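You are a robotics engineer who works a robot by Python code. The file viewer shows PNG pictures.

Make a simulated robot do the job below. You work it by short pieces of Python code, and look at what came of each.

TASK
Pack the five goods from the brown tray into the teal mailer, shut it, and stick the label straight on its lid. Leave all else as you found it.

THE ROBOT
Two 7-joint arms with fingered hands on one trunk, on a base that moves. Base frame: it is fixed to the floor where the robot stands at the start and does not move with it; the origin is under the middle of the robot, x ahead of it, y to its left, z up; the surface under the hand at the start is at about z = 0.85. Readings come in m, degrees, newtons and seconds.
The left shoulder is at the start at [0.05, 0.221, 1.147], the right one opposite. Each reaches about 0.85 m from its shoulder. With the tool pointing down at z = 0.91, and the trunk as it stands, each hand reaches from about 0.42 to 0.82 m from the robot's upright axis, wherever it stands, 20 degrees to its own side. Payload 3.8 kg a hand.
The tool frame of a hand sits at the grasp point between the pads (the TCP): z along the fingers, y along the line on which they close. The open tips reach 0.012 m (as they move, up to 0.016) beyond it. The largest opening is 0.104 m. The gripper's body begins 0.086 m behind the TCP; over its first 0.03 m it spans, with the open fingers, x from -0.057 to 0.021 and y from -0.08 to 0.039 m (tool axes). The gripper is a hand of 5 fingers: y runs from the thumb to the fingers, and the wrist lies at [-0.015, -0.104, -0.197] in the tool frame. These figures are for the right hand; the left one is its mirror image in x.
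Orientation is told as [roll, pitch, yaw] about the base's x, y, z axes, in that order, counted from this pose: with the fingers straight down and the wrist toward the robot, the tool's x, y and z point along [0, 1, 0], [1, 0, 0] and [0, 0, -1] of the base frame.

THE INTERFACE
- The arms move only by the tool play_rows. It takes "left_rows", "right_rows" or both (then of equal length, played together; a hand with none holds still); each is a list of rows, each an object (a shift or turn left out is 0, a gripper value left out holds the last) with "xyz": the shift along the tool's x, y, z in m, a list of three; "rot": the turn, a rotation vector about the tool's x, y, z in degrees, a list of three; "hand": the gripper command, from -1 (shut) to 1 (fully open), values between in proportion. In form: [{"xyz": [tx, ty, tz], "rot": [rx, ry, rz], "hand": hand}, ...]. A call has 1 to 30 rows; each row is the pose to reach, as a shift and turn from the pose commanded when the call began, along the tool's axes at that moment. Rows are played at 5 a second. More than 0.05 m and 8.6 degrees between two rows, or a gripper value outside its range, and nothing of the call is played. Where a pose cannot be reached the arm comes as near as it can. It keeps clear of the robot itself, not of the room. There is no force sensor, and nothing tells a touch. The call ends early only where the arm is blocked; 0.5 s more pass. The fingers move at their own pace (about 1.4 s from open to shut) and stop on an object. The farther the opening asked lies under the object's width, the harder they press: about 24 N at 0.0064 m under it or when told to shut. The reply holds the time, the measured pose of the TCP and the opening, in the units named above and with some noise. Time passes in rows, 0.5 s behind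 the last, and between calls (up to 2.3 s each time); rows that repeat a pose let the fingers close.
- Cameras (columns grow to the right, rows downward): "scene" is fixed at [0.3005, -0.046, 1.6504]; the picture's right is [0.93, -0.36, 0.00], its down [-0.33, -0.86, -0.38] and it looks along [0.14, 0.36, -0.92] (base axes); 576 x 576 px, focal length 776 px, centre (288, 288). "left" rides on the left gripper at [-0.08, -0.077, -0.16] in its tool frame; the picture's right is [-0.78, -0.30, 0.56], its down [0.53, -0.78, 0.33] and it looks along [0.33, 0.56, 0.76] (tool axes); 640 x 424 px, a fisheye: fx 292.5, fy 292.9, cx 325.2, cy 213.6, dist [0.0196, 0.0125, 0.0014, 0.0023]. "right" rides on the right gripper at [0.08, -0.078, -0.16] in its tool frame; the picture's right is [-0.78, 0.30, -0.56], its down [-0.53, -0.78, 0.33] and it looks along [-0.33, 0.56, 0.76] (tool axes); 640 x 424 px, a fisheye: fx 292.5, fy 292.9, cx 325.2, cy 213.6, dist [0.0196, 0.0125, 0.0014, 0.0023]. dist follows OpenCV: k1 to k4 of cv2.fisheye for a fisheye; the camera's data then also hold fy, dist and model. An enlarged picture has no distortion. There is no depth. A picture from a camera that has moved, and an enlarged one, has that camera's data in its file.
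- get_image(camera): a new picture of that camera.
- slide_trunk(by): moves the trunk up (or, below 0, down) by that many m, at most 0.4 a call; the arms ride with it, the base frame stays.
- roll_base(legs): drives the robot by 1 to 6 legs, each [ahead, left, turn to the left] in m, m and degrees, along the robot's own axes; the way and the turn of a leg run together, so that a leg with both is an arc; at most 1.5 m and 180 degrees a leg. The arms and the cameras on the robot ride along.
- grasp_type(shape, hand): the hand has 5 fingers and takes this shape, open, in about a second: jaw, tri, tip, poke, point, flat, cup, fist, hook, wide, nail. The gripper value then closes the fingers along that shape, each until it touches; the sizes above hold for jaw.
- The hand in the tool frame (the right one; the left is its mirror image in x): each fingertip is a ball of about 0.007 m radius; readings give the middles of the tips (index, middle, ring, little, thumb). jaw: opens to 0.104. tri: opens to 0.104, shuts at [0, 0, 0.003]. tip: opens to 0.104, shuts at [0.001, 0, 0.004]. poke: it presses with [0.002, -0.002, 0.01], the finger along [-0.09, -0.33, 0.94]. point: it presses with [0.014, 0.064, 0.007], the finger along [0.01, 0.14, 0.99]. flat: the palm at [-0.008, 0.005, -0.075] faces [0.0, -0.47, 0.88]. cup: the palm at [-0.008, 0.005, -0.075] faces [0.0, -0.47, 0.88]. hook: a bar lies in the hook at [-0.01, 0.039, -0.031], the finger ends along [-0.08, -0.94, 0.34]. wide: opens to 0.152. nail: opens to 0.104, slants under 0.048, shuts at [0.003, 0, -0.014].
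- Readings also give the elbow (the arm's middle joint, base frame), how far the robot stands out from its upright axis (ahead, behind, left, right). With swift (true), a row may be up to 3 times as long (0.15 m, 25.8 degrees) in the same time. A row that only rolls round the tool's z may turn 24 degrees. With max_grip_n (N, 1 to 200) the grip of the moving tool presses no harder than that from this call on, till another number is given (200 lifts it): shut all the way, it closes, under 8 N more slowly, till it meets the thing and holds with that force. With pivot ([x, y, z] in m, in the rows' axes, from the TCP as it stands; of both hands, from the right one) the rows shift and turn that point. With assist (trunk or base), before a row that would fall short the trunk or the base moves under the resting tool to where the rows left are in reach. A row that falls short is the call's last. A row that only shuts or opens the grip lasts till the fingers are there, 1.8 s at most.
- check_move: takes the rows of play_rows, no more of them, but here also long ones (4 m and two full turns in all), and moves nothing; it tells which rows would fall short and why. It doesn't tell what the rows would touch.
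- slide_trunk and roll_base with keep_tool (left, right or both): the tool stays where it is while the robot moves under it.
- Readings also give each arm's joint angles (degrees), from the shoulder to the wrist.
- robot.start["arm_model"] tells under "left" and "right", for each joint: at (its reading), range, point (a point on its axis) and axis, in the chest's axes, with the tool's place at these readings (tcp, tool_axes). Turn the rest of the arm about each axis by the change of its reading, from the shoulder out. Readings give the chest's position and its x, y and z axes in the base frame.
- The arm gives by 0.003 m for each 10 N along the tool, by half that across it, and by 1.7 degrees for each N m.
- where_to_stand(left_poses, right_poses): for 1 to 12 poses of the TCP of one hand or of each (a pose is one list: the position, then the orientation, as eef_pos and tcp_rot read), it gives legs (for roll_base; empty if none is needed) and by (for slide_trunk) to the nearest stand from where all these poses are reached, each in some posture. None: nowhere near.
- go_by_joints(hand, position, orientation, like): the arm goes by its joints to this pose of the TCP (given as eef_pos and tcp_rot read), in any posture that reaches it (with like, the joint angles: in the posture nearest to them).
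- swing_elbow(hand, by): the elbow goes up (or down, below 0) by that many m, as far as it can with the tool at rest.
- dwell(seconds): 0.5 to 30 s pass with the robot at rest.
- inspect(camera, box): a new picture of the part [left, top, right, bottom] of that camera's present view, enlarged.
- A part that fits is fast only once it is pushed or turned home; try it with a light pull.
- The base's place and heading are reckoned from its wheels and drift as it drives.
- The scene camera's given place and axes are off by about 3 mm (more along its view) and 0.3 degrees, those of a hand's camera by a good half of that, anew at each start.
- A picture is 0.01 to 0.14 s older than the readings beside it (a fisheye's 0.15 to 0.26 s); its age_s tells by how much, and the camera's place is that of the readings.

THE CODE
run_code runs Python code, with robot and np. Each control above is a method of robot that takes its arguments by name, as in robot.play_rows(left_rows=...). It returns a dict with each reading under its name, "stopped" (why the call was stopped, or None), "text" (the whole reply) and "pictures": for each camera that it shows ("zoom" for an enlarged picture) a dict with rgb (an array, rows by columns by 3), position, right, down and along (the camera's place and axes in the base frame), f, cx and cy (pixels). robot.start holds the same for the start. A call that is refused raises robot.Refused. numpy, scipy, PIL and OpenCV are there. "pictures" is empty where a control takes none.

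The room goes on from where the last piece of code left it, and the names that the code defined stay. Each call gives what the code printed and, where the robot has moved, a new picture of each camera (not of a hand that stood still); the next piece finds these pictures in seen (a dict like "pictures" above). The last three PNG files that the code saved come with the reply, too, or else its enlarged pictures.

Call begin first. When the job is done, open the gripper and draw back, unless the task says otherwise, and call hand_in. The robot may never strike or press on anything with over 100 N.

Request:
begin()

```text
The code runs in /workdir/runs/start0.
clock: 0.0
left_eef_pos: [0.3852, 0.3738, 1.0112]
left_tcp_rot: [0.0, 0.0, 0.0]
left_width: 0.1034
left_shape: jaw
left_fingertips: [[-0.0065, 0.0575, 0.0036], [0.0108, 0.0593, 0.0042], [0.0277, 0.0597, -0.0005], [0.0428, 0.0572, -0.0193], [-0.0001, -0.0593, 0.0019]]
left_joint angles: [-2.1, 54.9, 39.7, 135.6, 64.8, -97.6, 19.3]
left_elbow: [0.0462, 0.4701, 0.994]
right_eef_pos: [0.4962, 0.0364, 1.0164]
right_tcp_rot: [0.0, 0.0, 0.0]
right_width: 0.1035
right_shape: jaw
right_fingertips: [[0.006, 0.058, 0.003], [-0.0106, 0.0591, 0.0038], [-0.0279, 0.0587, -0.0003], [-0.0426, 0.0573, -0.0192], [-0.0005, -0.0591, 0.0019]]
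right_joint angles: [108.2, 21.7, -89.1, 105.5, -116.5, 88.0, -95.9]
right_elbow: [0.3269, -0.2998, 1.1935]
trunk travel left (down, up): [-0.225, 0.231]
robot x, y, heading: [0.0005, 0.0006, -0.4]
stands out: [0.572, 0.316, 0.546, 0.354]
chest position: [0.0112, 0.0003, 1.1522]
chest axes: [[0.99, 0.0, -0.141], [0.0, 1.0, -0.0001], [0.141, 0.0001, 0.99]]
at 0 s; pictures: scene, right, left
```

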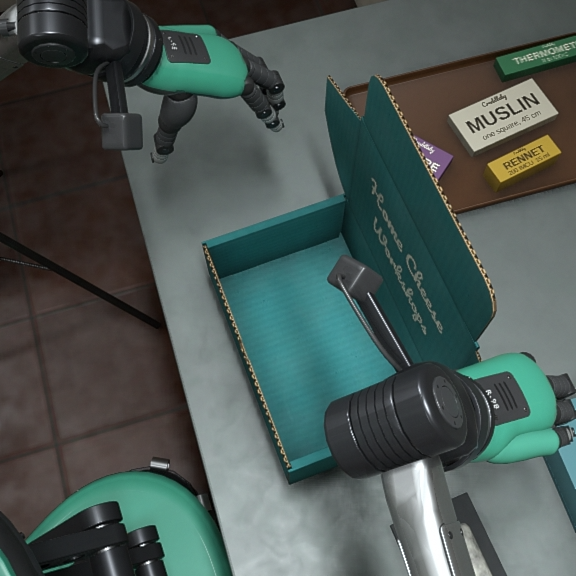

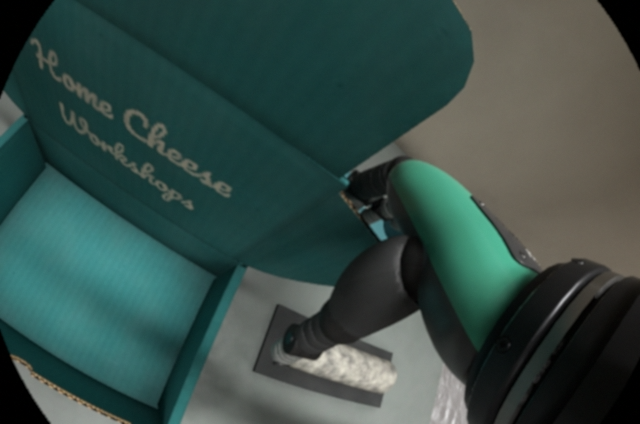

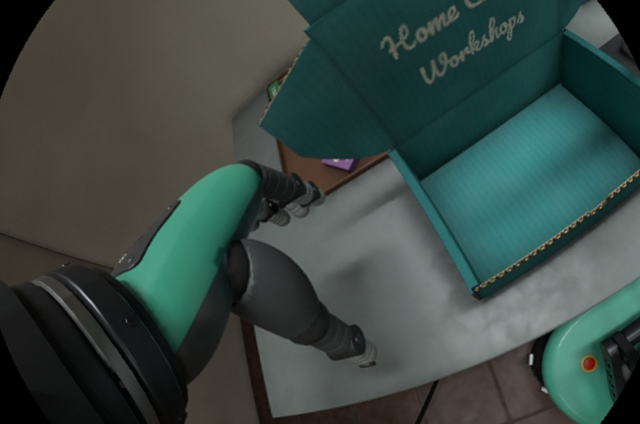

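```python
import os, json
print(os.getcwd())
s=robot.start
for k,v in s.items():
    if k=='pictures':
        for c,p in v.items():
            print(c,{kk:(vv if kk!='rgb' else vv.shape) for kk,vv in p.items()})
    elif k!='text': print(k,v)
print([m for m in dir(robot) if not m.startswith('_')])
r=robot.inspect(camera='scene',box=[376,20,576,220])
from PIL import Image
Image.fromarray(r['pictures']['zoom']['rgb']).save('a.png')
print(r['text'])
```

```text
/workdir/runs/start0
stopped None
clock 0.0
left_eef_pos [0.3852, 0.3738, 1.0112]
left_tcp_rot [0.0, 0.0, 0.0]
left_width 0.1034
left_shape jaw
left_fingertips [[-0.0065, 0.0575, 0.0036], [0.0108, 0.0593, 0.0042], [0.0277, 0.0597, -0.0005], [0.0428, 0.0572, -0.0193], [-0.0001, -0.0593, 0.0019]]
left_joint angles [-2.1, 54.9, 39.7, 135.6, 64.8, -97.6, 19.3]
left_elbow [0.0462, 0.4701, 0.994]
right_eef_pos [0.4962, 0.0364, 1.0164]
right_tcp_rot [0.0, 0.0, 0.0]
right_width 0.1035
right_shape jaw
right_fingertips [[0.006, 0.058, 0.003], [-0.0106, 0.0591, 0.0038], [-0.0279, 0.0587, -0.0003], [-0.0426, 0.0573, -0.0192], [-0.0005, -0.0591, 0.0019]]
right_joint angles [108.2, 21.7, -89.1, 105.5, -116.5, 88.0, -95.9]
right_elbow [0.3269, -0.2998, 1.1935]
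trunk travel left (down, up) [-0.225, 0.231]
robot x, y, heading [0.0005, 0.0006, -0.4]
stands out [0.572, 0.316, 0.546, 0.354]
chest position [0.0112, 0.0003, 1.1522]
chest axes [[0.99, 0.0, -0.141], [0.0, 1.0, -0.0001], [0.141, 0.0001, 0.99]]
scene {'position': array([ 0.3005, -0.046 ,  1.6504]), 'right': array([ 0.9328, -0.3605,  0.    ]), 'down': array([-0.3328, -0.8611, -0.3843]), 'along': array([ 0.1385,  0.3584, -0.9232]), 'f': 775.6, 'cx': 288.0, 'cy': 288.0, 'age_s': 0.049, 'rgb': (576, 576, 3)}
right {'position': array([0.4188, 0.1164, 1.1763]), 'right': array([ 0.2955, -0.7773,  0.5554]), 'down': array([-0.7782, -0.533 , -0.332 ]), 'along': array([ 0.554 , -0.3342, -0.7625]), 'f': 292.5, 'cx': 325.2, 'cy': 213.6, 'fy': 292.9, 'dist': array([0.0196, 0.0125, 0.0014, 0.0023]), 'model': 'fisheye', 'age_s': 0.193, 'rgb': (424, 640, 3)}
left {'position': array([0.3089, 0.2921, 1.1718]), 'right': array([-0.2984, -0.776 , -0.5556]), 'down': array([-0.776 ,  0.5362, -0.3322]), 'along': array([ 0.5557,  0.3319, -0.7622]), 'f': 292.5, 'cx': 325.2, 'cy': 213.6, 'fy': 292.9, 'dist': array([0.0196, 0.0125, 0.0014, 0.0023]), 'model': 'fisheye', 'age_s': 0.185, 'rgb': (424, 640, 3)}
arm_model {'left': {'at': [-2.14, 54.91, 39.69, 135.58, 64.77, -97.56, 19.27], 'range': [[-66.0, 170.0], [-23.0, 147.0], [-147.0, 147.0], [2.0, 144.0], [-164.0, 164.0], [-115.0, 115.0], [-172.0, 172.0]], 'point': [[0.0397, 0.152, 0.0002], [0.0397, 0.221, 0.0003], [0.0378, 0.2927, -0.0501], [0.0568, 0.4708, -0.1529], [0.1325, 0.4611, -0.075], [0.259, 0.3881, 0.0936], [0.298, 0.388, 0.0547]], 'axis': [[0.0, -1.0, -0.0001], [0.9993, 0.0, -0.0371], [0.0213, -0.8183, 0.5743], [0.6148, -0.4423, -0.653], [-0.567, 0.3276, -0.7558], [-0.2338, -0.9438, -0.2336], [-0.7084, 0.0008, 0.7058]], 'slides': [False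, False, False, False, False, False, False], 'tcp': [0.3902, 0.3729, -0.087], 'tool_axes': [[0.0009, 1.0, -0.0001], [0.99, -0.0009, 0.141], [0.141, -0.0003, -0.99]]}, 'right': {'at': [108.2, 21.66, -89.07, 105.49, -116.5, 88.01, -95.91], 'range': [[-66.0, 170.0], [-23.0, 147.0], [-147.0, 147.0], [2.0, 144.0], [-164.0, 164.0], [-115.0, 115.0], [-172.0, 172.0]], 'point': [[0.0397, -0.1522, 0.0002], [0.0397, -0.2212, 0.0002], [0.1171, -0.2536, 0.0256], [0.3077, -0.3015, 0.0889], [0.3458, -0.2004, 0.1033], [0.3675, 0.0213, 0.1141], [0.4065, 0.0213, 0.0753]], 'axis': [[0.0, -1.0, -0.0001], [0.3125, 0.0001, -0.9499], [0.8828, -0.3692, 0.2904], [-0.3182, -0.0152, 0.9479], [0.0971, 0.9941, 0.0485], [-0.7019, 0.103, -0.7047], [0.7085, 0.0002, -0.7057]], 'slides': [False, False, False, False, False, False, False], 'tcp': [0.4987, 0.0364, -0.0664], 'tool_axes': [[-0.0001, 1.0, 0.0002], [0.99, 0.0, 0.1412], [0.1412, 0.0002, -0.99]]}}
['Refused', 'start']
2.88 times; it has an f, cx and cy of its own
at 0 s; pictures: a.png
```

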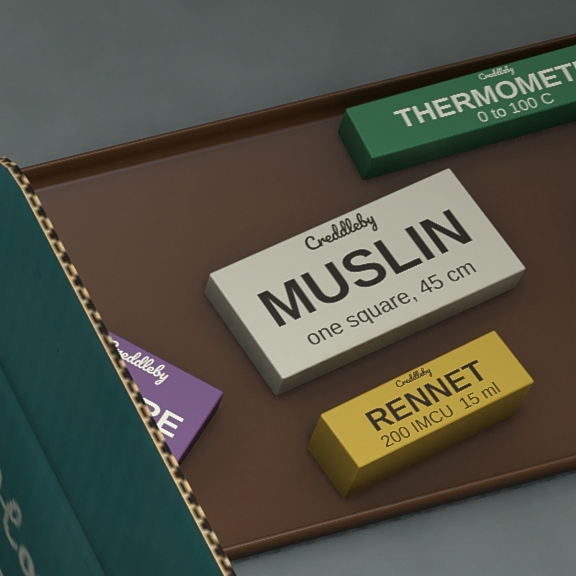

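```python
helpers = r'''
import numpy as np, cv2
from PIL import Image, ImageDraw
from scipy.spatial.transform import Rotation as Rot, Slerp
np.set_printoptions(precision=4, suppress=True, linewidth=150)
R0=np.array([[0,1,0],[1,0,0],[0,0,-1.]]).T
def rpy2R(rpy): return Rot.from_euler('xyz',rpy,degrees=True).as_matrix()@R0
def R2rpy(R): return Rot.from_matrix(R@R0.T).as_euler('xyz',degrees=True)
def ray(p,u,v):
    if p.get('model')=='fisheye':
        x=(u-p['cx'])/p['f']; y=(v-p['cy'])/p['fy']
        td=np.hypot(x,y); k=p['dist']; t=td
        for i in range(20):
            t=td/(1+k[0]*t**2+k[1]*t**4+k[2]*t**6+k[3]*t**8)
        s=np.sin(t)/max(td,1e-9)
        d=np.array([x*s,y*s,np.cos(t)])
    else:
        d=np.array([(u-p['cx'])/p['f'],(v-p['cy'])/p.get('fy',p['f']),1.])
    w=d[0]*np.array(p['right'])+d[1]*np.array(p['down'])+d[2]*np.array(p['along'])
    return w/np.linalg.norm(w)
def onz(p,u,v,z):
    d=ray(p,u,v); o=np.array(p['position']); return o+d*(z-o[2])/d[2]
def proj(p,X):
    X=np.asarray(X,float); d=X-np.array(p['position'])
    x=d@np.array(p['right']); y=d@np.array(p['down']); z=d@np.array(p['along'])
    if p.get('model')=='fisheye':
        r=np.hypot(x,y); t=np.arctan2(r,z); k=p['dist']
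        td=t*(1+k[0]*t**2+k[1]*t**4+k[2]*t**6+k[3]*t**8)
        s=td/np.maximum(r,1e-9)
        return np.stack([p['cx']+p['f']*x*s,p['cy']+p['fy']*y*s],-1)
    return np.stack([p['cx']+p['f']*x/z,p['cy']+p.get('fy',p['f'])*y/z],-1)
def tri(obs):
    A=np.zeros((3,3)); b=np.zeros(3)
    for p,u,v in obs:
        d=ray(p,u,v); M=np.eye(3)-np.outer(d,d); A+=M; b+=M@np.array(p['position'])
    X=np.linalg.solve(A,b)
    return X,[round(float(np.linalg.norm(proj(p,X)-[u,v])),1) for p,u,v in obs]
def ortho(p,z,xr,yr,res=0.001,name=None,grid=0.05):
    # top view: up = +x, left = +y
    xs=np.arange(xr[1],xr[0],-res); ys=np.arange(yr[1],yr[0],-res)
    X,Y=np.meshgrid(xs,ys,indexing='ij')
    P=np.stack([X,Y,np.full_like(X,z)],-1)
    uv=proj(p,P).astype(np.float32)
    im=cv2.remap(np.ascontiguousarray(p['rgb']),uv[...,0],uv[...,1],cv2.INTER_CUBIC)
    if grid:
        ov=im.copy()
        for x in np.arange(np.ceil(xr[0]/grid)*grid,xr[1],grid):
            r=int(round((xr[1]-x)/res)); cv2.line(ov,(0,r),(im.shape[1],r),(255,255,0),1)
        for y in np.arange(np.ceil(yr[0]/grid)*grid,yr[1],grid):
            c=int(round((yr[1]-y)/res)); cv2.line(ov,(c,0),(c,im.shape[0]),(255,255,0),1)
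        im=cv2.addWeighted(im,0.75,ov,0.25,0)
        for x in np.arange(np.ceil(xr[0]/grid)*grid,xr[1],grid):
            r=int(round((xr[1]-x)/res)); cv2.putText(im,'%.2f'%x,(0,r-2),0,0.4,(255,255,0),1)
        for y in np.arange(np.ceil(yr[0]/grid)*grid,yr[1],grid):
            c=int(round((yr[1]-y)/res)); cv2.putText(im,'%.2f'%y,(c+2,12),0,0.4,(255,255,0),1)
    if name: Image.fromarray(im).save(name)
    return im
def save(p,name,scale=1,gain=1.0):
    im=p['rgb'] if isinstance(p,dict) else p
    if gain!=1.0: im=(255*np.clip((im/255.)**(1/gain),0,1)).astype(np.uint8)
    if scale!=1: im=cv2.resize(im,None,fx=scale,fy=scale,interpolation=cv2.INTER_CUBIC)
    Image.fromarray(im).save(name)
'''
open('helpers.py','w').write(helpers); exec(helpers)
P0=robot.start['pictures']
sc=P0['scene']
for n,(u,v,z) in dict(frontL=(203,244,.90),frontR=(289,470,.90),frontRb=(291,484,.85),backL=(345,196,.90),floorBL=(342,236,.852),mus=(503,115,.87),ren=(524,160,.87),trayA=(456,213,.86),trayB=(345,92,.86),tabA=(110,150,.85),tabB=(225,560,.85)).items():
    print(n,onz(sc,u,v,z))
print(tri([(sc,203,244),(P0['left'],473,290)]))
print(tri([(sc,345,196),(P0['left'],393,150),(P0['right'],24,117)]))
print(tri([(sc,342,236),(P0['left'],421,181),(P0['right'],48,164)]))
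print(tri([(P0['left'],560,84),(P0['right'],217,276)]))
print(tri([(P0['left'],565,31),(P0['right'],243,266)]))
ortho(sc,.85,(.15,.9),(-.15,.65),0.001,'a.png')
```

```text
frontL [0.3464 0.3259 0.9   ]
frontR [0.3461 0.0694 0.9   ]
frontRb [0.346  0.0634 0.85  ]
backL [0.5113 0.3251 0.9   ]
floorBL [0.5013 0.3019 0.852 ]
mus [0.7397 0.3738 0.87  ]
ren [0.7337 0.3087 0.87  ]
trayA [0.633  0.2783 0.86  ]
trayB [0.5791 0.4798 0.86  ]
tabA [0.2852 0.5105 0.85  ]
tabB [0.2597 0.0188 0.85  ]
(array([0.3418, 0.3022, 0.947 ]), [1.8, 2.3])
(array([0.4945, 0.3012, 0.9452]), [4.0, 3.6, 2.1])
(array([0.4945, 0.2955, 0.8659]), [2.9, 2.7, 1.6])
(array([0.4954, 0.0709, 0.8618]), [1.4, 1.6])
(array([0.4942, 0.067 , 0.9433]), [1.2, 1.5])
at 0 s; pictures: a.png
```

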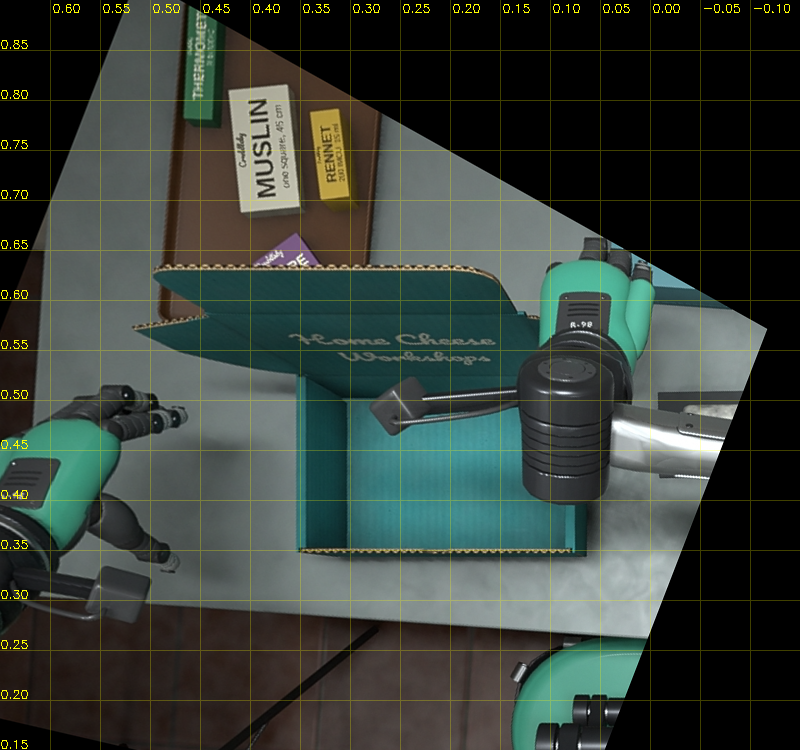

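```python
r=robot.inspect(camera='right',box=[200,60,500,360]); zr=r['pictures']['zoom']; save(zr,'a.png',gain=1.5)
r=robot.inspect(camera='left',box=[200,0,480,230]); zl=r['pictures']['zoom']; save(zl,'b.png',gain=1.5)
r=robot.inspect(camera='scene',box=[300,50,576,400]); zs=r['pictures']['zoom']; save(zs,'c.png',gain=1.5)
for z in (zr,zl,zs): print({k:(v if k!='rgb' else v.shape) for k,v in z.items()})
```

```text
{'position': array([0.4188, 0.1164, 1.1763]), 'right': array([ 0.2955, -0.7773,  0.5554]), 'down': array([-0.7782, -0.533 , -0.332 ]), 'along': array([ 0.554 , -0.3342, -0.7625]), 'f': 503.0, 'cx': 258.0, 'cy': 329.0, 'age_s': 0.193, 'rgb': (640, 640, 3)}
{'position': array([0.3089, 0.2921, 1.1718]), 'right': array([-0.2984, -0.776 , -0.5556]), 'down': array([-0.776 ,  0.5362, -0.3322]), 'along': array([ 0.5557,  0.3319, -0.7622]), 'f': 507.1, 'cx': 279.8, 'cy': 552.3, 'age_s': 0.185, 'rgb': (640, 640, 3)}
{'position': array([ 0.3005, -0.046 ,  1.6504]), 'right': array([ 0.9328, -0.3605,  0.    ]), 'down': array([-0.3328, -0.8611, -0.3843]), 'along': array([ 0.1385,  0.3584, -0.9232]), 'f': 1276.4, 'cx': 102.0, 'cy': 391.7, 'age_s': 0.049, 'rgb': (576, 576, 3)}
at 0 s; pictures: a.png, b.png, c.png
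```

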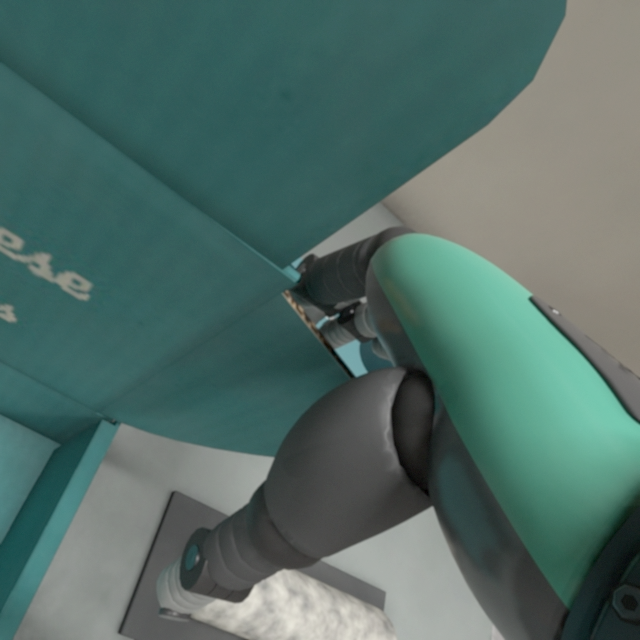

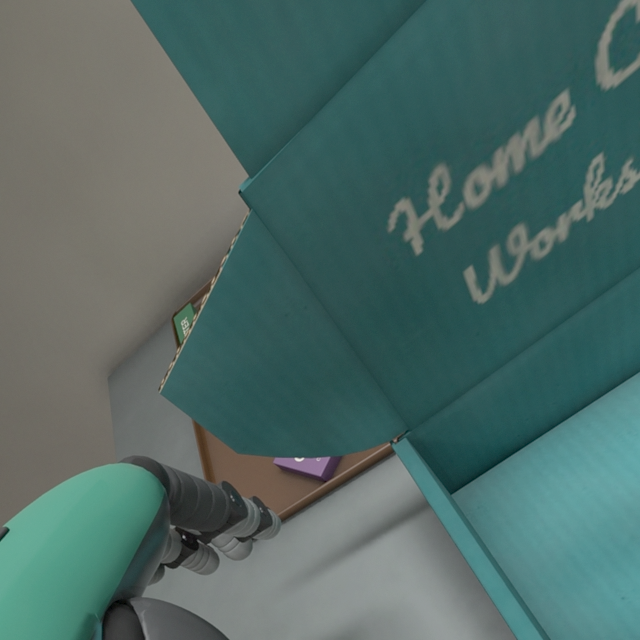

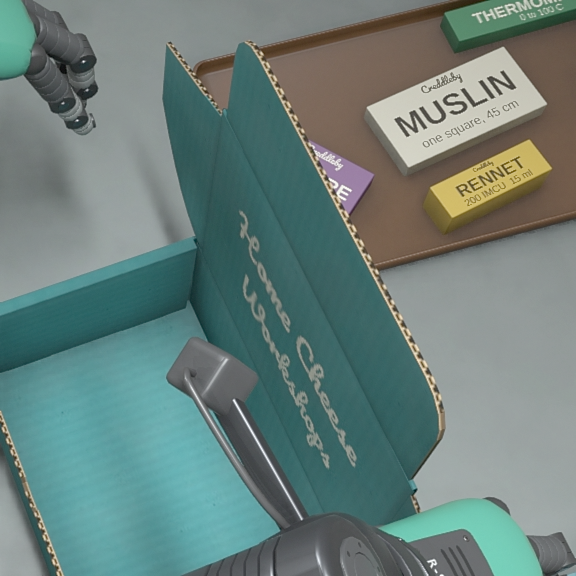

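```python
print('wingL tip',tri([(zs,167,42),(zl,162,392)]))
print('lid TL',tri([(zs,224,110),(zl,243,190)]))
print('lid TR',tri([(zs,416,487),(zr,293,272)]))
print('hingeL',tri([(zs,196,240),(zl,396,441)]))
h2 = r'''
ST={}   # last readings
CMD={}  # commanded pose per hand
def upd(r):
    for k,v in r.items():
        if k not in('pictures','text'): ST[k]=v
    return r
def pose(h): return np.array(ST[h+'_eef_pos'],float), rpy2R(ST[h+'_tcp_rot'])
def show(*hs):
    for h in hs or ('left','right'):
        print(h,ST[h+'_eef_pos'],ST[h+'_tcp_rot'],'w',ST[h+'_width'],'q',ST[h+'_joint angles'],'elb',ST[h+'_elbow'])
    print('t',ST['clock'],'base',ST.get('robot x, y, heading'),'trunk',ST.get('trunk travel left (down, up)'),'stopped',ST.get('stopped'))
def asR(R): 
    R=np.array(R,float)
    return rpy2R(R) if R.shape==(3,) else R
def interp(p0,Ra,p1,Rb,step=0.04,astep=7.5,n=None):
    ang=np.degrees(Rot.from_matrix(Ra.T@Rb).magnitude())
    if n is None: n=max(1,int(np.ceil(max(np.linalg.norm(p1-p0)/step,ang/astep)-1e-6)))
    rv=Rot.from_matrix(Ra.T@Rb).as_rotvec()
    return [(p0+(p1-p0)*t,Ra@Rot.from_rotvec(rv*t).as_matrix()) for t in np.arange(1,n+1)/n]
def mkrows(p0,Ra,poses,hands=None):
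    rows=[]
    for i,(p,R) in enumerate(poses):
        row={'xyz':[float(a) for a in Ra.T@(p-p0)],'rot':[float(a) for a in Rot.from_matrix(Ra.T@R).as_rotvec(degrees=True)]}
        if hands is not None and hands[i] is not None: row['hand']=float(hands[i])
        rows.append(row)
    return rows
def cur(h):
    p,R=pose(h)
    if h in CMD:
        pc,Rc=CMD[h]
        return pc,Rc
    return p,R
def path(h,wps,step=0.04,astep=7.5):
    p0,Ra=cur(h); out=[]; p,R=p0,Ra
    for w in wps:
        p1=p if w[0] is None else np.array(w[0],float)
        Rb=R if (len(w)<2 or w[1] is None) else asR(w[1])
        out+=interp(p,R,p1,Rb,step,astep); p,R=p1,Rb
    return out
def play(plans,hands={},quiet=False,**kw):
    # plans: {hand: [(p,R),...]}
    n=max(len(v) for v in plans.values())
    plans={h:v+[v[-1]]*(n-len(v)) for h,v in plans.items()}
    r=None
    for i in range(0,n,30):
        args={}
        for h,v in plans.items():
            p0,Ra=cur(h); seg=v[i:i+30]
            hv=hands.get(h)
            if hv is not None and np.ndim(hv)==0: hv=[hv]*n
            args[h+'_rows']=mkrows(p0,Ra,seg,None if hv is None else (list(hv)+[None]*n)[i:i+30])
        r=upd(robot.play_rows(**args,**kw))
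        bad=False
        for h,v in plans.items():
            tgt=v[min(i+30,n)-1]; p,R=pose(h)
            e=np.linalg.norm(p-tgt[0]); ea=np.degrees(Rot.from_matrix(R.T@tgt[1]).magnitude())
            CMD[h]=tgt
            if r['stopped'] or 'short' in r['text']:
                bad=True; CMD.pop(h,None)
            if not quiet or bad or e>0.004 or ea>2: print(' ',h,'at',p,np.round(R2rpy(R),1),'err',np.round((p-tgt[0])*1000,1),'mm %.1f deg'%ea,'w',ST[h+'_width'])
        if bad:
            print('PROBLEM',r['stopped'],'\n',r['text']); raise RuntimeError('move stopped')
    return r
def move(h,*wps,step=0.04,astep=7.5,hand=None,quiet=False,**kw):
    return play({h:path(h,wps,step,astep)},{h:hand},quiet=quiet,**kw)
def grip(h,val,**kw):
    r=upd(robot.play_rows(**{h+'_rows':[{'hand':float(val)}]},**kw)); print(' ',h,'width',ST[h+'_width'],r['stopped']); return r
def w2h(w,mx=0.104): return float(np.clip(2*w/mx-1,-1,1))
def check(h,*wps):
    p0,Ra=cur(h); ps=[]; p,R=p0,Ra
    for w in wps:
        p=p if w[0] is None else np.array(w[0],float); R=R if (len(w)<2 or w[1] is None) else asR(w[1]); ps.append((p,R))
    r=robot.check_move(**{h+'_rows':mkrows(p0,Ra,ps)}); print(r['text']); return r
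def snap(c): return robot.get_image(camera=c)['pictures'][c]
def zoom(c,box): return robot.inspect(camera=c,box=[int(b) for b in box])['pictures']['zoom']
'''
open('helpers2.py','w').write(h2); exec(h2)
upd(robot.start)
check('right',([0.496,0.02,1.22],),([0.5,-0.15,1.22],))
check('left',([0.385,0.42,1.25],),([0.62,0.42,1.25],))
```

```text
wingL tip (array([0.5013, 0.3696, 1.0564]), [4.1, 5.1])
lid TL (array([0.5005, 0.2946, 1.0911]), [4.1, 6.1])
lid TR (array([0.5026, 0.075 , 1.0896]), [0.2, 0.1])
hingeL (array([0.499 , 0.3041, 0.9385]), [3.8, 4.2])
every row is in reach
right fingertips at the last pose, as now bent (base frame): [[0.557, -0.144, 1.217], [0.558, -0.161, 1.216], [0.558, -0.178, 1.22], [0.556, -0.193, 1.239], [0.44, -0.15, 1.218]]
every row is in reach
left fingertips at the last pose, as now bent (base frame): [[0.678, 0.413, 1.247], [0.679, 0.43, 1.246], [0.68, 0.447, 1.25], [0.677, 0.462, 1.269], [0.561, 0.419, 1.248]]
at 0 s; pictures: scene
```

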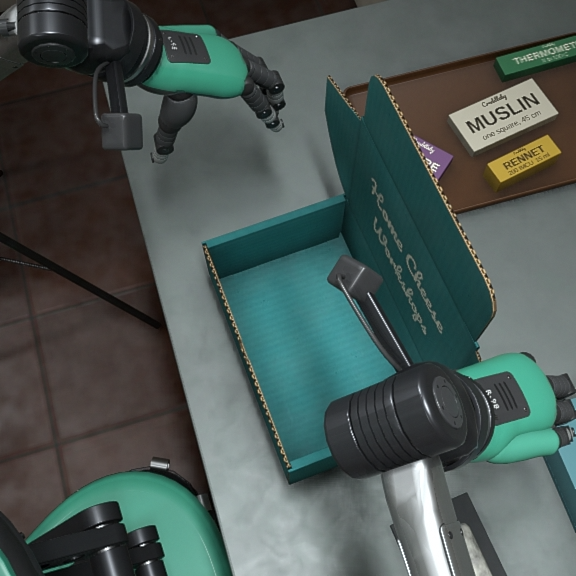

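```python
move('right',([0.496,0.02,1.20],),([0.5,-0.15,1.20],),step=0.03)
move('left',([0.385,0.45,1.22],),([0.58,0.48,1.22],))
show()
```

```text
right at [ 0.5009 -0.1506  1.2012] [0. 0. 0.] err [ 0.9 -0.6  1.2] mm 0.0 deg w 0.1037
  left at [0.5788 0.4797 1.22  ] [-0.1  0.   0. ] err [-1.2 -0.3  0. ] mm 0.1 deg w 0.1038
left [0.5788, 0.4797, 1.22] [-0.1, 0.0, 0.0] w 0.1038 q [-24.2, 128.2, 41.8, 56.3, 119.4, -72.2, -5.6] elb [0.1771, 0.438, 1.2994]
right [0.5, -0.1506, 1.1999] [0.0, 0.0, 0.0] w 0.1037 q [119.7, 46.5, -72.3, 103.6, -98.9, 98.6, -125.2] elb [0.2508, -0.4134, 1.2333]
t 6.0 base [0.0005, 0.0006, -0.4] trunk [-0.225, 0.231] stopped None
at 6 s; pictures: scene, right, left
```

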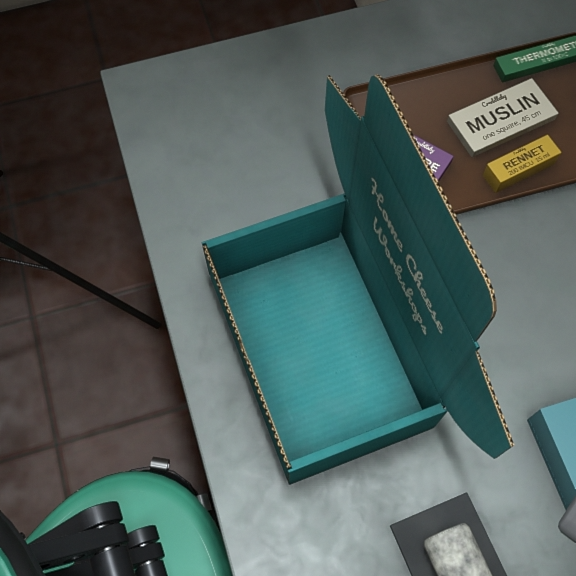

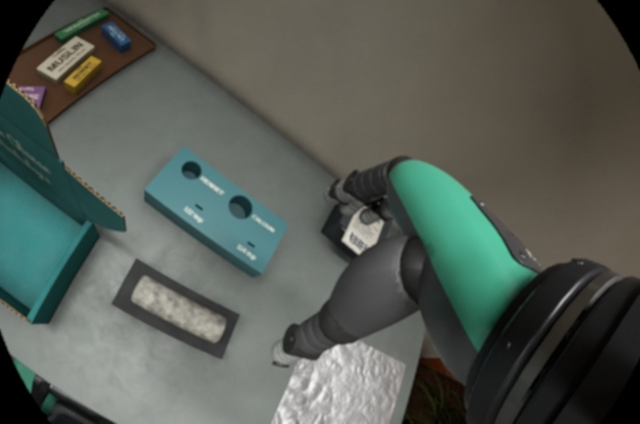

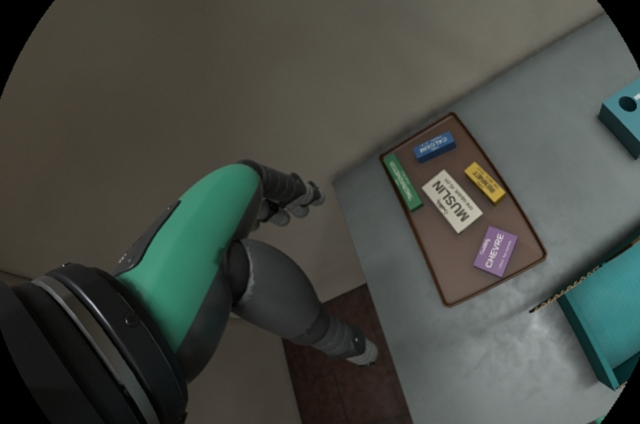

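```python
S1=dict(seen)
zl=zoom('left',[370,100,570,320]); save(zl,'a.png',gain=1.3)
zr=zoom('right',[300,170,420,290]); save(zr,'b.png',gain=1.3)
a=ortho(S1['right'],.86,(.2,1.05),(-.6,.3),0.001,'c.png')
zl1,zr1=zl,zr
```

```text
at 6 s; pictures: a.png, b.png, c.png
```

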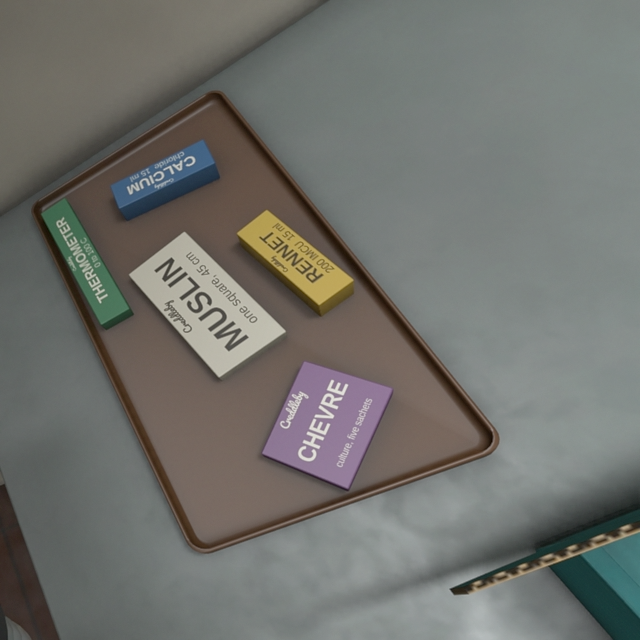

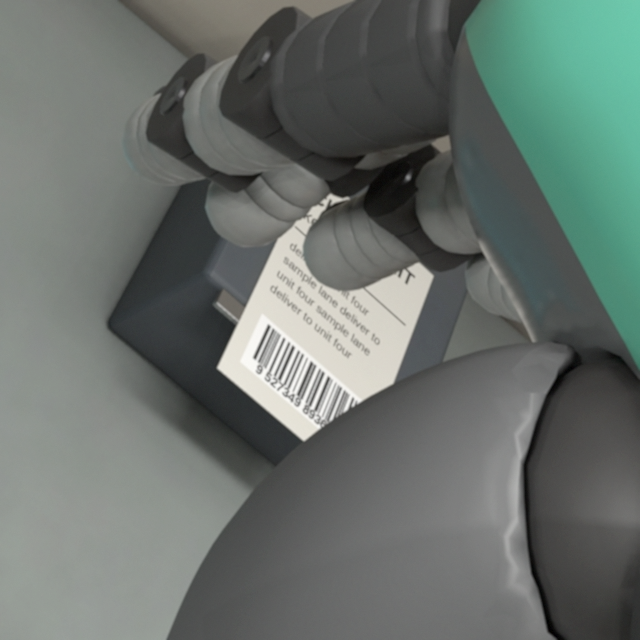

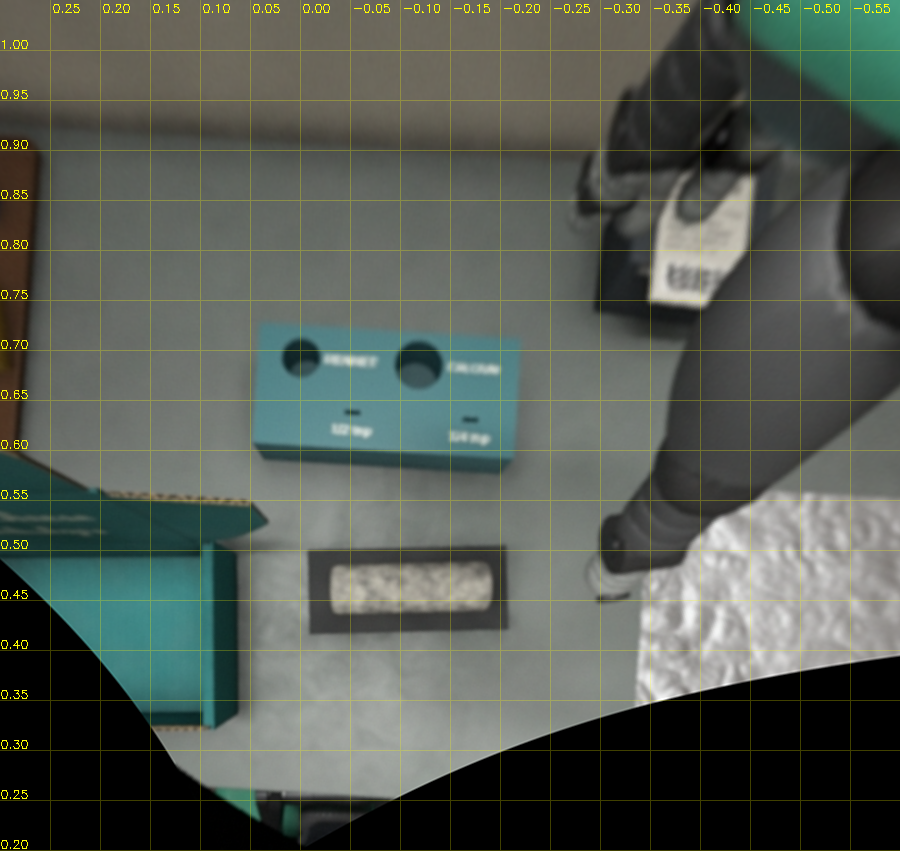

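```python
print('table corner',tri([(sc,101,70),(P0['left'],273,417)]))
print('slate',tri([(S1['scene'],467,493),(S1['right'],137,259),(P0['right'],277,305)]))
print('slate',tri([(S1['scene'],390,526),(S1['right'],112,303),(P0['right'],253,369)]))
check('right',([0.55,-0.42,1.15],))
move('right',([0.52,-0.42,1.15],))
zr2=zoom('right',[140,80,380,320]); save(zr2,'a.png',gain=1.3)
zs=zoom('scene',[400,10,576,220]); zs1=zs
check('left',([0.68,0.50,1.10],))
```

```text
table corner (array([0.3038, 0.6486, 0.8251]), [3.1, 2.5])
slate (array([ 0.5032, -0.0089,  0.8548]), [3.6, 1.6, 0.9])
slate (array([ 0.4204, -0.0098,  0.8558]), [1.6, 1.6, 1.1])
every row is in reach
right fingertips at the last pose, as now bent (base frame): [[0.607, -0.414, 1.147], [0.608, -0.431, 1.146], [0.608, -0.448, 1.15], [0.606, -0.463, 1.169], [0.49, -0.42, 1.148]]
  right at [ 0.5199 -0.4199  1.1504] [0. 0. 0.] err [-0.1  0.1  0.4] mm 0.0 deg w 0.1037
every row is in reach
left fingertips at the last pose, as now bent (base frame): [[0.738, 0.492, 1.097], [0.739, 0.509, 1.096], [0.74, 0.526, 1.1], [0.737, 0.541, 1.119], [0.621, 0.498, 1.098]]
at 8 s; pictures: scene, right, a.png
```

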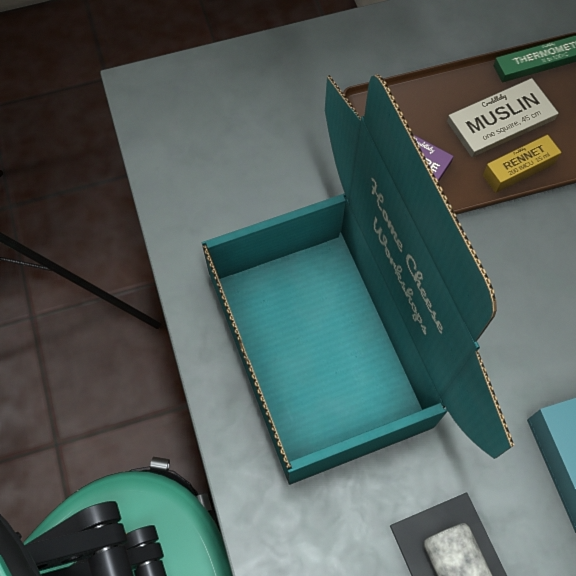

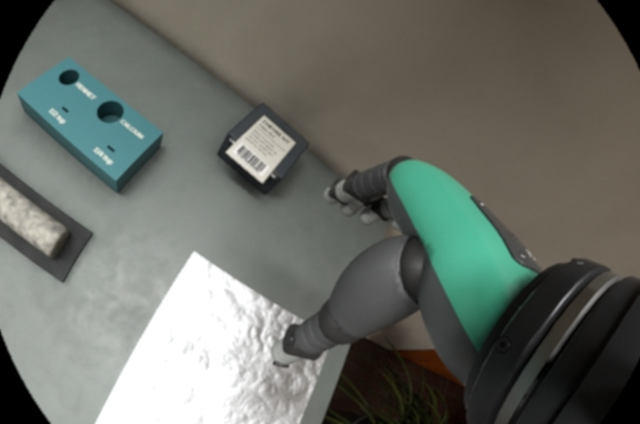

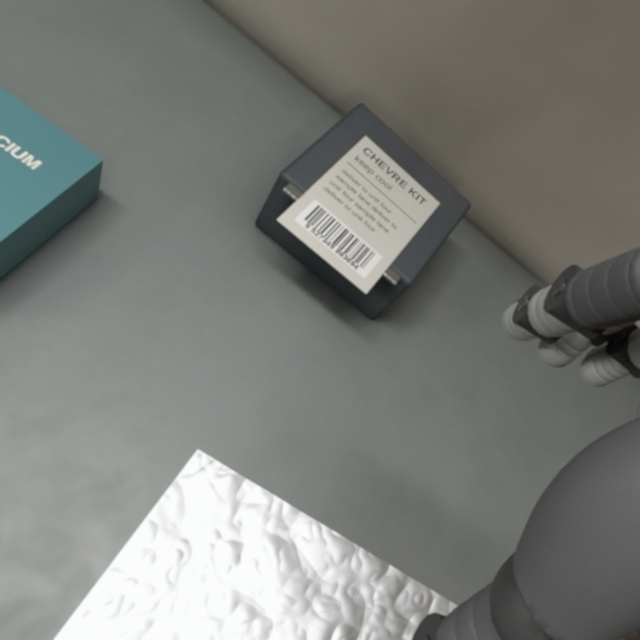

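```python
print('label FL',tri([(zr1,218,368),(zr2,277,220)]))
print('disp bottom FL',tri([(zr1,108,325),(zr2,257,224)]))
move('left',([0.70,0.47,1.10],))
L2=snap('left'); save(L2,'a.png')
uv=proj(L2,[[.92,.27,.86],[.92,.49,.86],[.57,.27,.86],[.57,.49,.86]]);print(uv)
show('left')
```

```text
label FL (array([ 0.707 , -0.3143,  0.9282]), [2.3, 1.3])
disp bottom FL (array([ 0.7451, -0.2992,  0.852 ]), [4.1, 2.2])
  left at [0.6991 0.4671 1.0988] [ 0.  -0.1  0.1] err [-0.9 -2.9 -1.2] mm 0.1 deg w 0.1039
[[462.5453 116.1606]
 [357.0154 188.9549]
 [603.6274 308.1418]
 [448.6726 392.4642]]
left [0.6991, 0.4671, 1.0988] [0.0, -0.1, 0.1] w 0.1039 q [-62.1, 147.4, 60.6, 16.6, 124.1, -65.7, -19.7] elb [0.2993, 0.3577, 1.2235]
t 11.2 base [0.0004, 0.0006, -0.4] trunk [-0.23, 0.227] stopped None
at 11 s; pictures: scene, left, a.png
```

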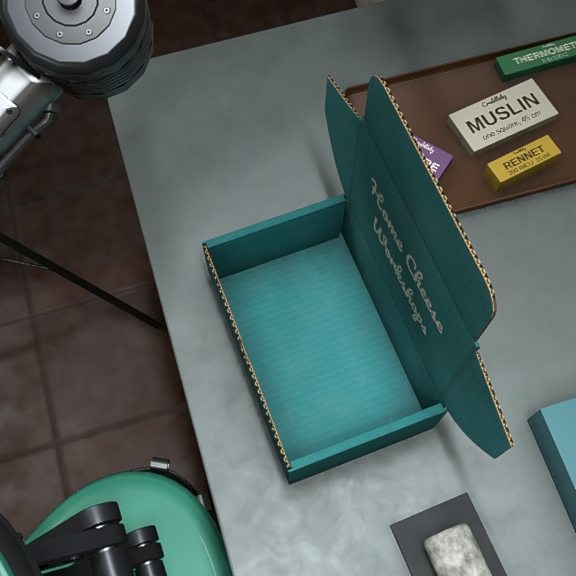

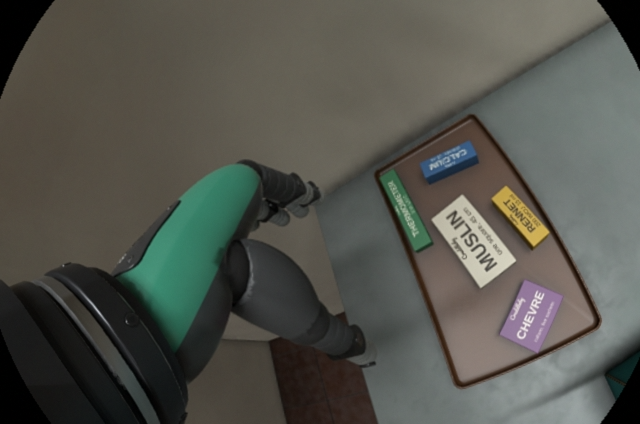

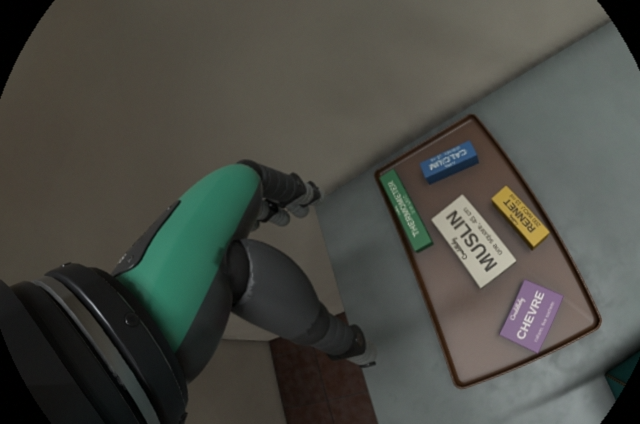

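```python
zl2=zoom('left',[370,120,560,310]); save(zl2,'a.png',gain=1.2)
zl3=zoom('left',[470,250,600,380]); save(zl3,'b.png',gain=1.2)
save(zs1,'c.png',gain=1.2)
```

```text
at 11 s; pictures: a.png, b.png, c.png
```

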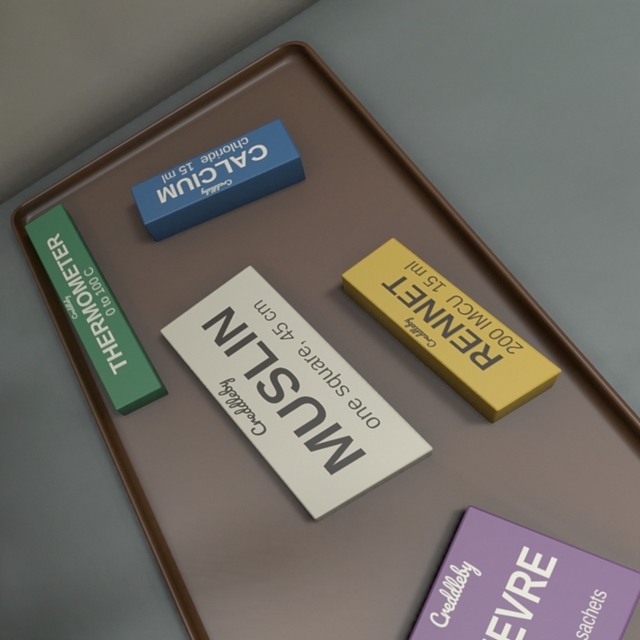

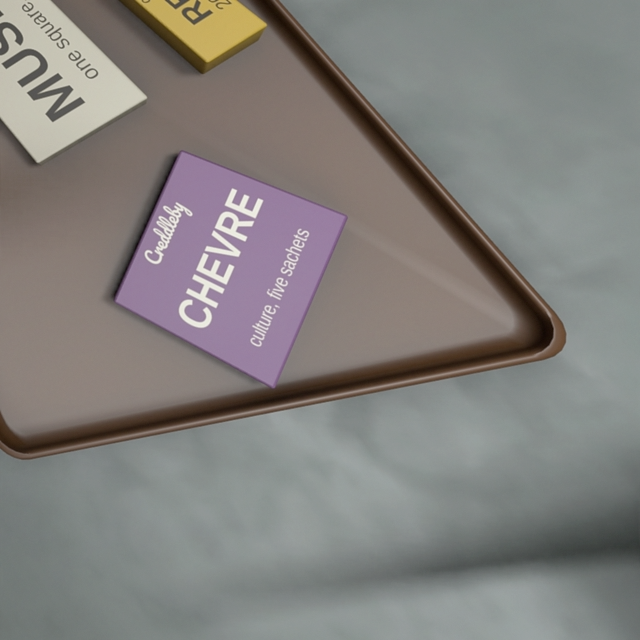

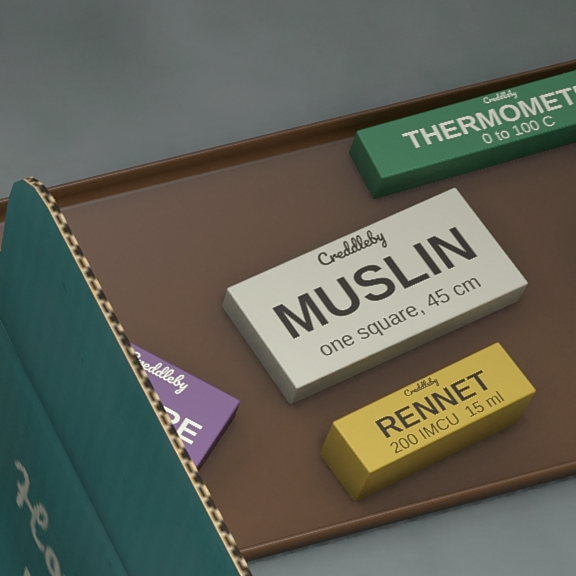

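```python
C={}
C['mus']=[[(zs1,227,288),(zl1,220,378),(zl2,315,518)],[(zs1,457,188),(zl1,129,275),(zl2,161,331)],[(zs1,528,284),(zl1,184,232),(zl2,250,266)],[(zs1,295,388),(zl1,286,333),(zl2,433,449)]]
C['ren']=[[(zs1,333,421),(zl1,320,305),(zl2,497,413)],[(zs1,499,342),(zl1,237,234),(zl2,342,276)],[(zs1,536,391),(zl1,267,209),(zl2,392,238)],[(zs1,368,473),(zl1,354,280),(zl2,562,371)]]
C['the']=[[(zs1,357,130),(zl1,104,324),(zl2,118,411)],[(zl1,41,213),(zl2,25,226)],[(zl1,65,198),(zl2,61,203)],[(zs1,381,175),(zl1,130,308),(zl2,165,387)]]
C['cal']=[[(zl1,111,186),(zl2,131,187)],[(zl1,203,140),(zl2,279,119)],[(zl1,216,163),(zl2,301,155)],[(zl1,120,210),(zl2,146,225)]]
C['che']=[[(zs1,239,401),(zl1,304,362),(zl3,180,152)],[(zl1,393,388),(zl3,347,215)],[(zl1,349,488),(zl3,275,387)],[(zl1,262,453),(zl3,115,299)]]
G={}
for k,v in C.items():
    X=[]
    for o in v:
        x,e=tri(o); X.append(x); print(k,x,e)
    X=np.array(X); G[k]=X
    print('  centre',X.mean(0),'sides',[round(np.linalg.norm((X[i]-X[(i+1)%4])[:2]),4) for i in range(4)],'angles',[round(np.degrees(np.arctan2(*(X[(i+1)%4]-X[i])[[1,0]])),1) for i in range(4)])
print('ren bottom',tri([(zs1,357,501),(zl1,353,293),(zl2,553,385)]))
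print('the bottom',tri([(zs1,375,197),(zl1,132,315),(zl2,168,393)]))
print('mus bottom',onz(zs1,291,403,.856),onz(zs1,295,388,.876))
print('tray',tri([(zl1,217,93),(zl2,297,43)]),tri([(zl1,34,207),(zl2,12,213)]),tri([(zl1,497,447),(zl3,563,346)]))
```

```text
mus [0.6744 0.3948 0.8749] [4.7, 2.2, 1.2]
mus [0.7939 0.4076 0.8717] [6.7, 1.3, 4.0]
mus [0.8001 0.3512 0.8712] [4.2, 1.0, 3.3]
mus [0.6803 0.3389 0.8738] [3.8, 1.9, 1.9]
  centre [0.7372 0.3731 0.8729] sides [np.float64(0.1202), np.float64(0.0568), np.float64(0.1205), np.float64(0.0562)] angles [np.float64(6.1), np.float64(-83.7), np.float64(-174.2), np.float64(96.0)]
ren [0.6812 0.3125 0.8868] [4.6, 1.0, 3.0]
ren [0.7652 0.3228 0.8846] [5.4, 1.1, 3.5]
ren [0.7693 0.2957 0.8845] [2.9, 0.2, 2.8]
ren [0.685  0.2853 0.8855] [2.3, 0.7, 1.9]
  centre [0.7252 0.3041 0.8853] sides [np.float64(0.0846), np.float64(0.0274), np.float64(0.0848), np.float64(0.0274)] angles [np.float64(7.0), np.float64(-81.6), np.float64(-173.0), np.float64(98.0)]
the [0.7624 0.4477 0.8795] [6.4, 1.2, 3.2]
the [0.8947 0.4428 0.886 ] [1.4, 2.1]
the [0.8953 0.4167 0.8833] [1.1, 1.8]
the [0.7613 0.4213 0.8801] [5.1, 1.7, 3.8]
  centre [0.8284 0.4321 0.8822] sides [np.float64(0.1325), np.float64(0.0261), np.float64(0.1341), np.float64(0.0264)] angles [np.float64(-2.1), np.float64(-88.9), np.float64(178.0), np.float64(87.7)]
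cal [0.8679 0.3777 0.8943] [0.7, 1.2]
cal [0.8468 0.2998 0.9019] [0.2, 0.3]
cal [0.8279 0.3017 0.8909] [0.3, 0.5]
cal [0.845  0.383  0.8878] [1.0, 1.6]
  centre [0.8469 0.3406 0.8937] sides [np.float64(0.0807), np.float64(0.019), np.float64(0.0831), np.float64(0.0235)] angles [np.float64(-105.1), np.float64(174.5), np.float64(78.2), np.float64(-13.0)]
che [0.6551 0.342  0.8737] [4.3, 1.5, 2.1]
che [0.6117 0.3097 0.8734] [0.7, 1.4]
che [0.5681 0.3685 0.8721] [0.8, 1.5]
che [0.612  0.4005 0.8699] [1.2, 2.1]
  centre [0.6117 0.3552 0.8723] sides [np.float64(0.0541), np.float64(0.0732), np.float64(0.0543), np.float64(0.0727)] angles [np.float64(-143.4), np.float64(126.6), np.float64(36.2), np.float64(-53.6)]
ren bottom (array([0.6859, 0.2854, 0.8616]), [3.8, 1.8, 3.4])
the bottom (array([0.7649, 0.4236, 0.8599]), [5.7, 2.2, 4.1])
mus bottom [0.6857 0.3412 0.856 ] [0.6809 0.3376 0.876 ]
tray (array([0.8963, 0.2618, 0.8796]), [0.1, 0.2]) (array([0.9248, 0.4484, 0.8643]), [0.1, 0.2]) (array([0.556 , 0.2865, 0.867 ]), [1.5, 3.0])
at 11 s; pictures: none, as the robot has not moved
```

```python
for u,v in [(160,326),(0,235),(160,460),(215,520)]:
    print((u,v),[onz(sc,u,v,z) for z in (0,0.3)])
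move('left',([0.55,0.52,1.15],),([0.40,0.55,1.15],[0,0,0]))
check('left',([0.30,0.55,1.10],[0,30,45]),([0.30,0.55,1.10],[0,30,90]))
La=snap('left'); save(La,'a.png',gain=1.6)
```

```text
(160, 326) [array([0.2449, 0.6122, 0.    ]), array([0.255 , 0.4926, 0.3   ])]
(0, 235) [array([-0.0401,  0.9681,  0.    ]), array([0.0218, 0.7837, 0.3   ])]
(160, 460) [array([0.1544, 0.3254, 0.    ]), array([0.181 , 0.2579, 0.3   ])]
(215, 520) [array([0.2229, 0.1682, 0.    ]), array([0.237 , 0.1293, 0.3   ])]
  left at [0.3989 0.5476 1.1493] [-0.  -0.5  0.1] err [-1.1 -2.4 -0.7] mm 0.5 deg w 0.1039
left hand would fall short: row 1, 2 (row 1: joint 1, 6 at its end (1 is at the shoulder); short by 0.004 m and 2.0 degrees; another posture of the arm reaches the last pose; with assist the robot looks for a place from which the rows are in reach)
left fingertips at the last pose, as now bent (base frame): [[0.305, 0.597, 1.068], [0.288, 0.598, 1.066], [0.271, 0.601, 1.069], [0.256, 0.608, 1.087], [0.299, 0.496, 1.127]]
at 13 s; pictures: scene, left, a.png
```

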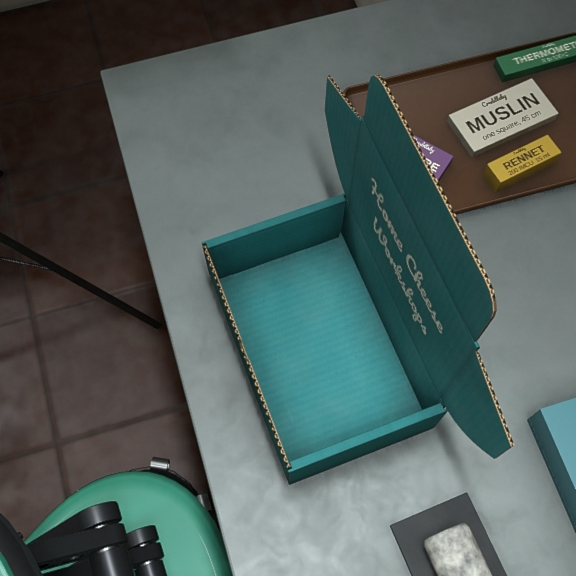

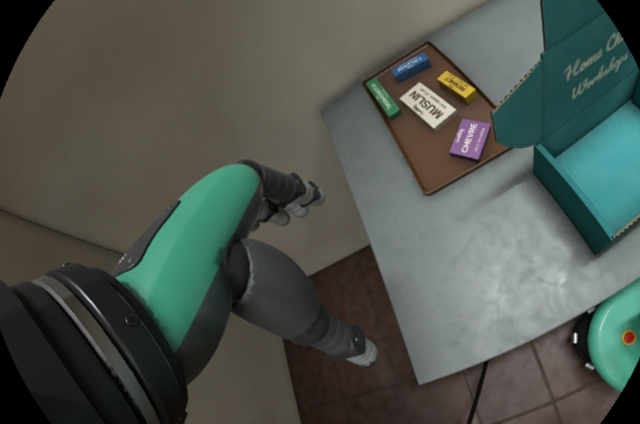

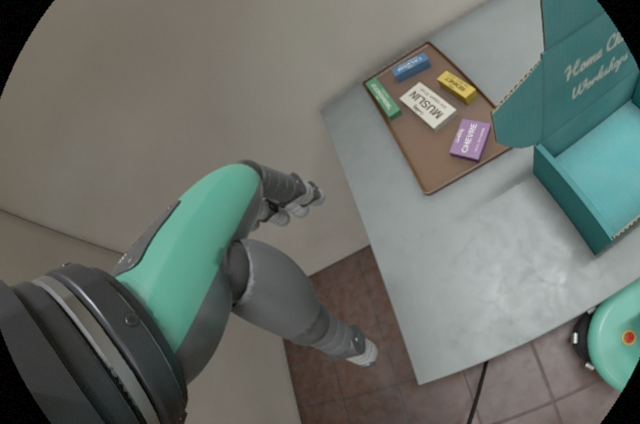

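```python
print([onz(La,u,v,0) for u,v in [(287,345),(299,420),(370,245),(310,275),(487,362),(470,422)]])
print(tri([(sc,101,70),(P0['left'],273,417),(La,419,383)]))
show('left')
for rp in ([0,0,60],[0,0,90],[0,20,0],[30,0,60],[0,30,0],[0,45,0]):
    print(rp); check('left',([0.38,0.55,1.15],rp))
```

```text
[array([0.6792, 1.5567, 0.    ]), array([0.2474, 1.6212, 0.    ]), array([0.965 , 0.8709, 0.    ]), array([0.9971, 1.2671, 0.    ]), array([0.2132, 0.6051, 0.    ]), array([0.0037, 0.7673, 0.    ])]
(array([0.3016, 0.6195, 0.8564]), [5.3, 2.3, 3.2])
left [0.3989, 0.5476, 1.1493] [0.0, -0.5, 0.1] w 0.1039 q [-4.4, 79.9, 57.1, 95.0, 84.0, -97.3, -3.6] elb [0.0613, 0.5134, 1.1202]
t 13.5 base [0.0005, 0.0006, -0.4] trunk [-0.226, 0.23] stopped None
[0, 0, 60]
every row is in reach
left fingertips at the last pose, as now bent (base frame): [[0.414, 0.595, 1.146], [0.399, 0.605, 1.145], [0.385, 0.614, 1.149], [0.371, 0.619, 1.168], [0.35, 0.497, 1.147]]
[0, 0, 90]
left hand would fall short: row 1 (row 1: joint 6 at its end (1 is at the shoulder); short by 0.005 m and 20.0 degrees; another posture of the arm reaches the last pose; with assist the robot looks for a place from which the rows are in reach)
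left fingertips at the last pose, as now bent (base frame): [[0.385, 0.606, 1.146], [0.368, 0.607, 1.145], [0.351, 0.608, 1.149], [0.336, 0.605, 1.168], [0.379, 0.489, 1.147]]
[0, 20, 0]
every row is in reach
left fingertips at the last pose, as now bent (base frame): [[0.433, 0.542, 1.127], [0.433, 0.559, 1.125], [0.436, 0.576, 1.129], [0.439, 0.591, 1.148], [0.323, 0.548, 1.168]]
[30, 0, 60]
every row is in reach
left fingertips at the last pose, as now bent (base frame): [[0.412, 0.597, 1.144], [0.399, 0.605, 1.151], [0.388, 0.612, 1.163], [0.384, 0.611, 1.187], [0.349, 0.498, 1.147]]
[0, 30, 0]
every row is in reach
left fingertips at the last pose, as now bent (base frame): [[0.428, 0.542, 1.118], [0.428, 0.559, 1.116], [0.431, 0.576, 1.119], [0.438, 0.591, 1.137], [0.327, 0.548, 1.177]]
[0, 45, 0]
every row is in reach
left fingertips at the last pose, as now bent (base frame): [[0.418, 0.542, 1.106], [0.418, 0.559, 1.105], [0.422, 0.576, 1.107], [0.433, 0.591, 1.123], [0.336, 0.548, 1.19]]
at 13 s; pictures: scene
```

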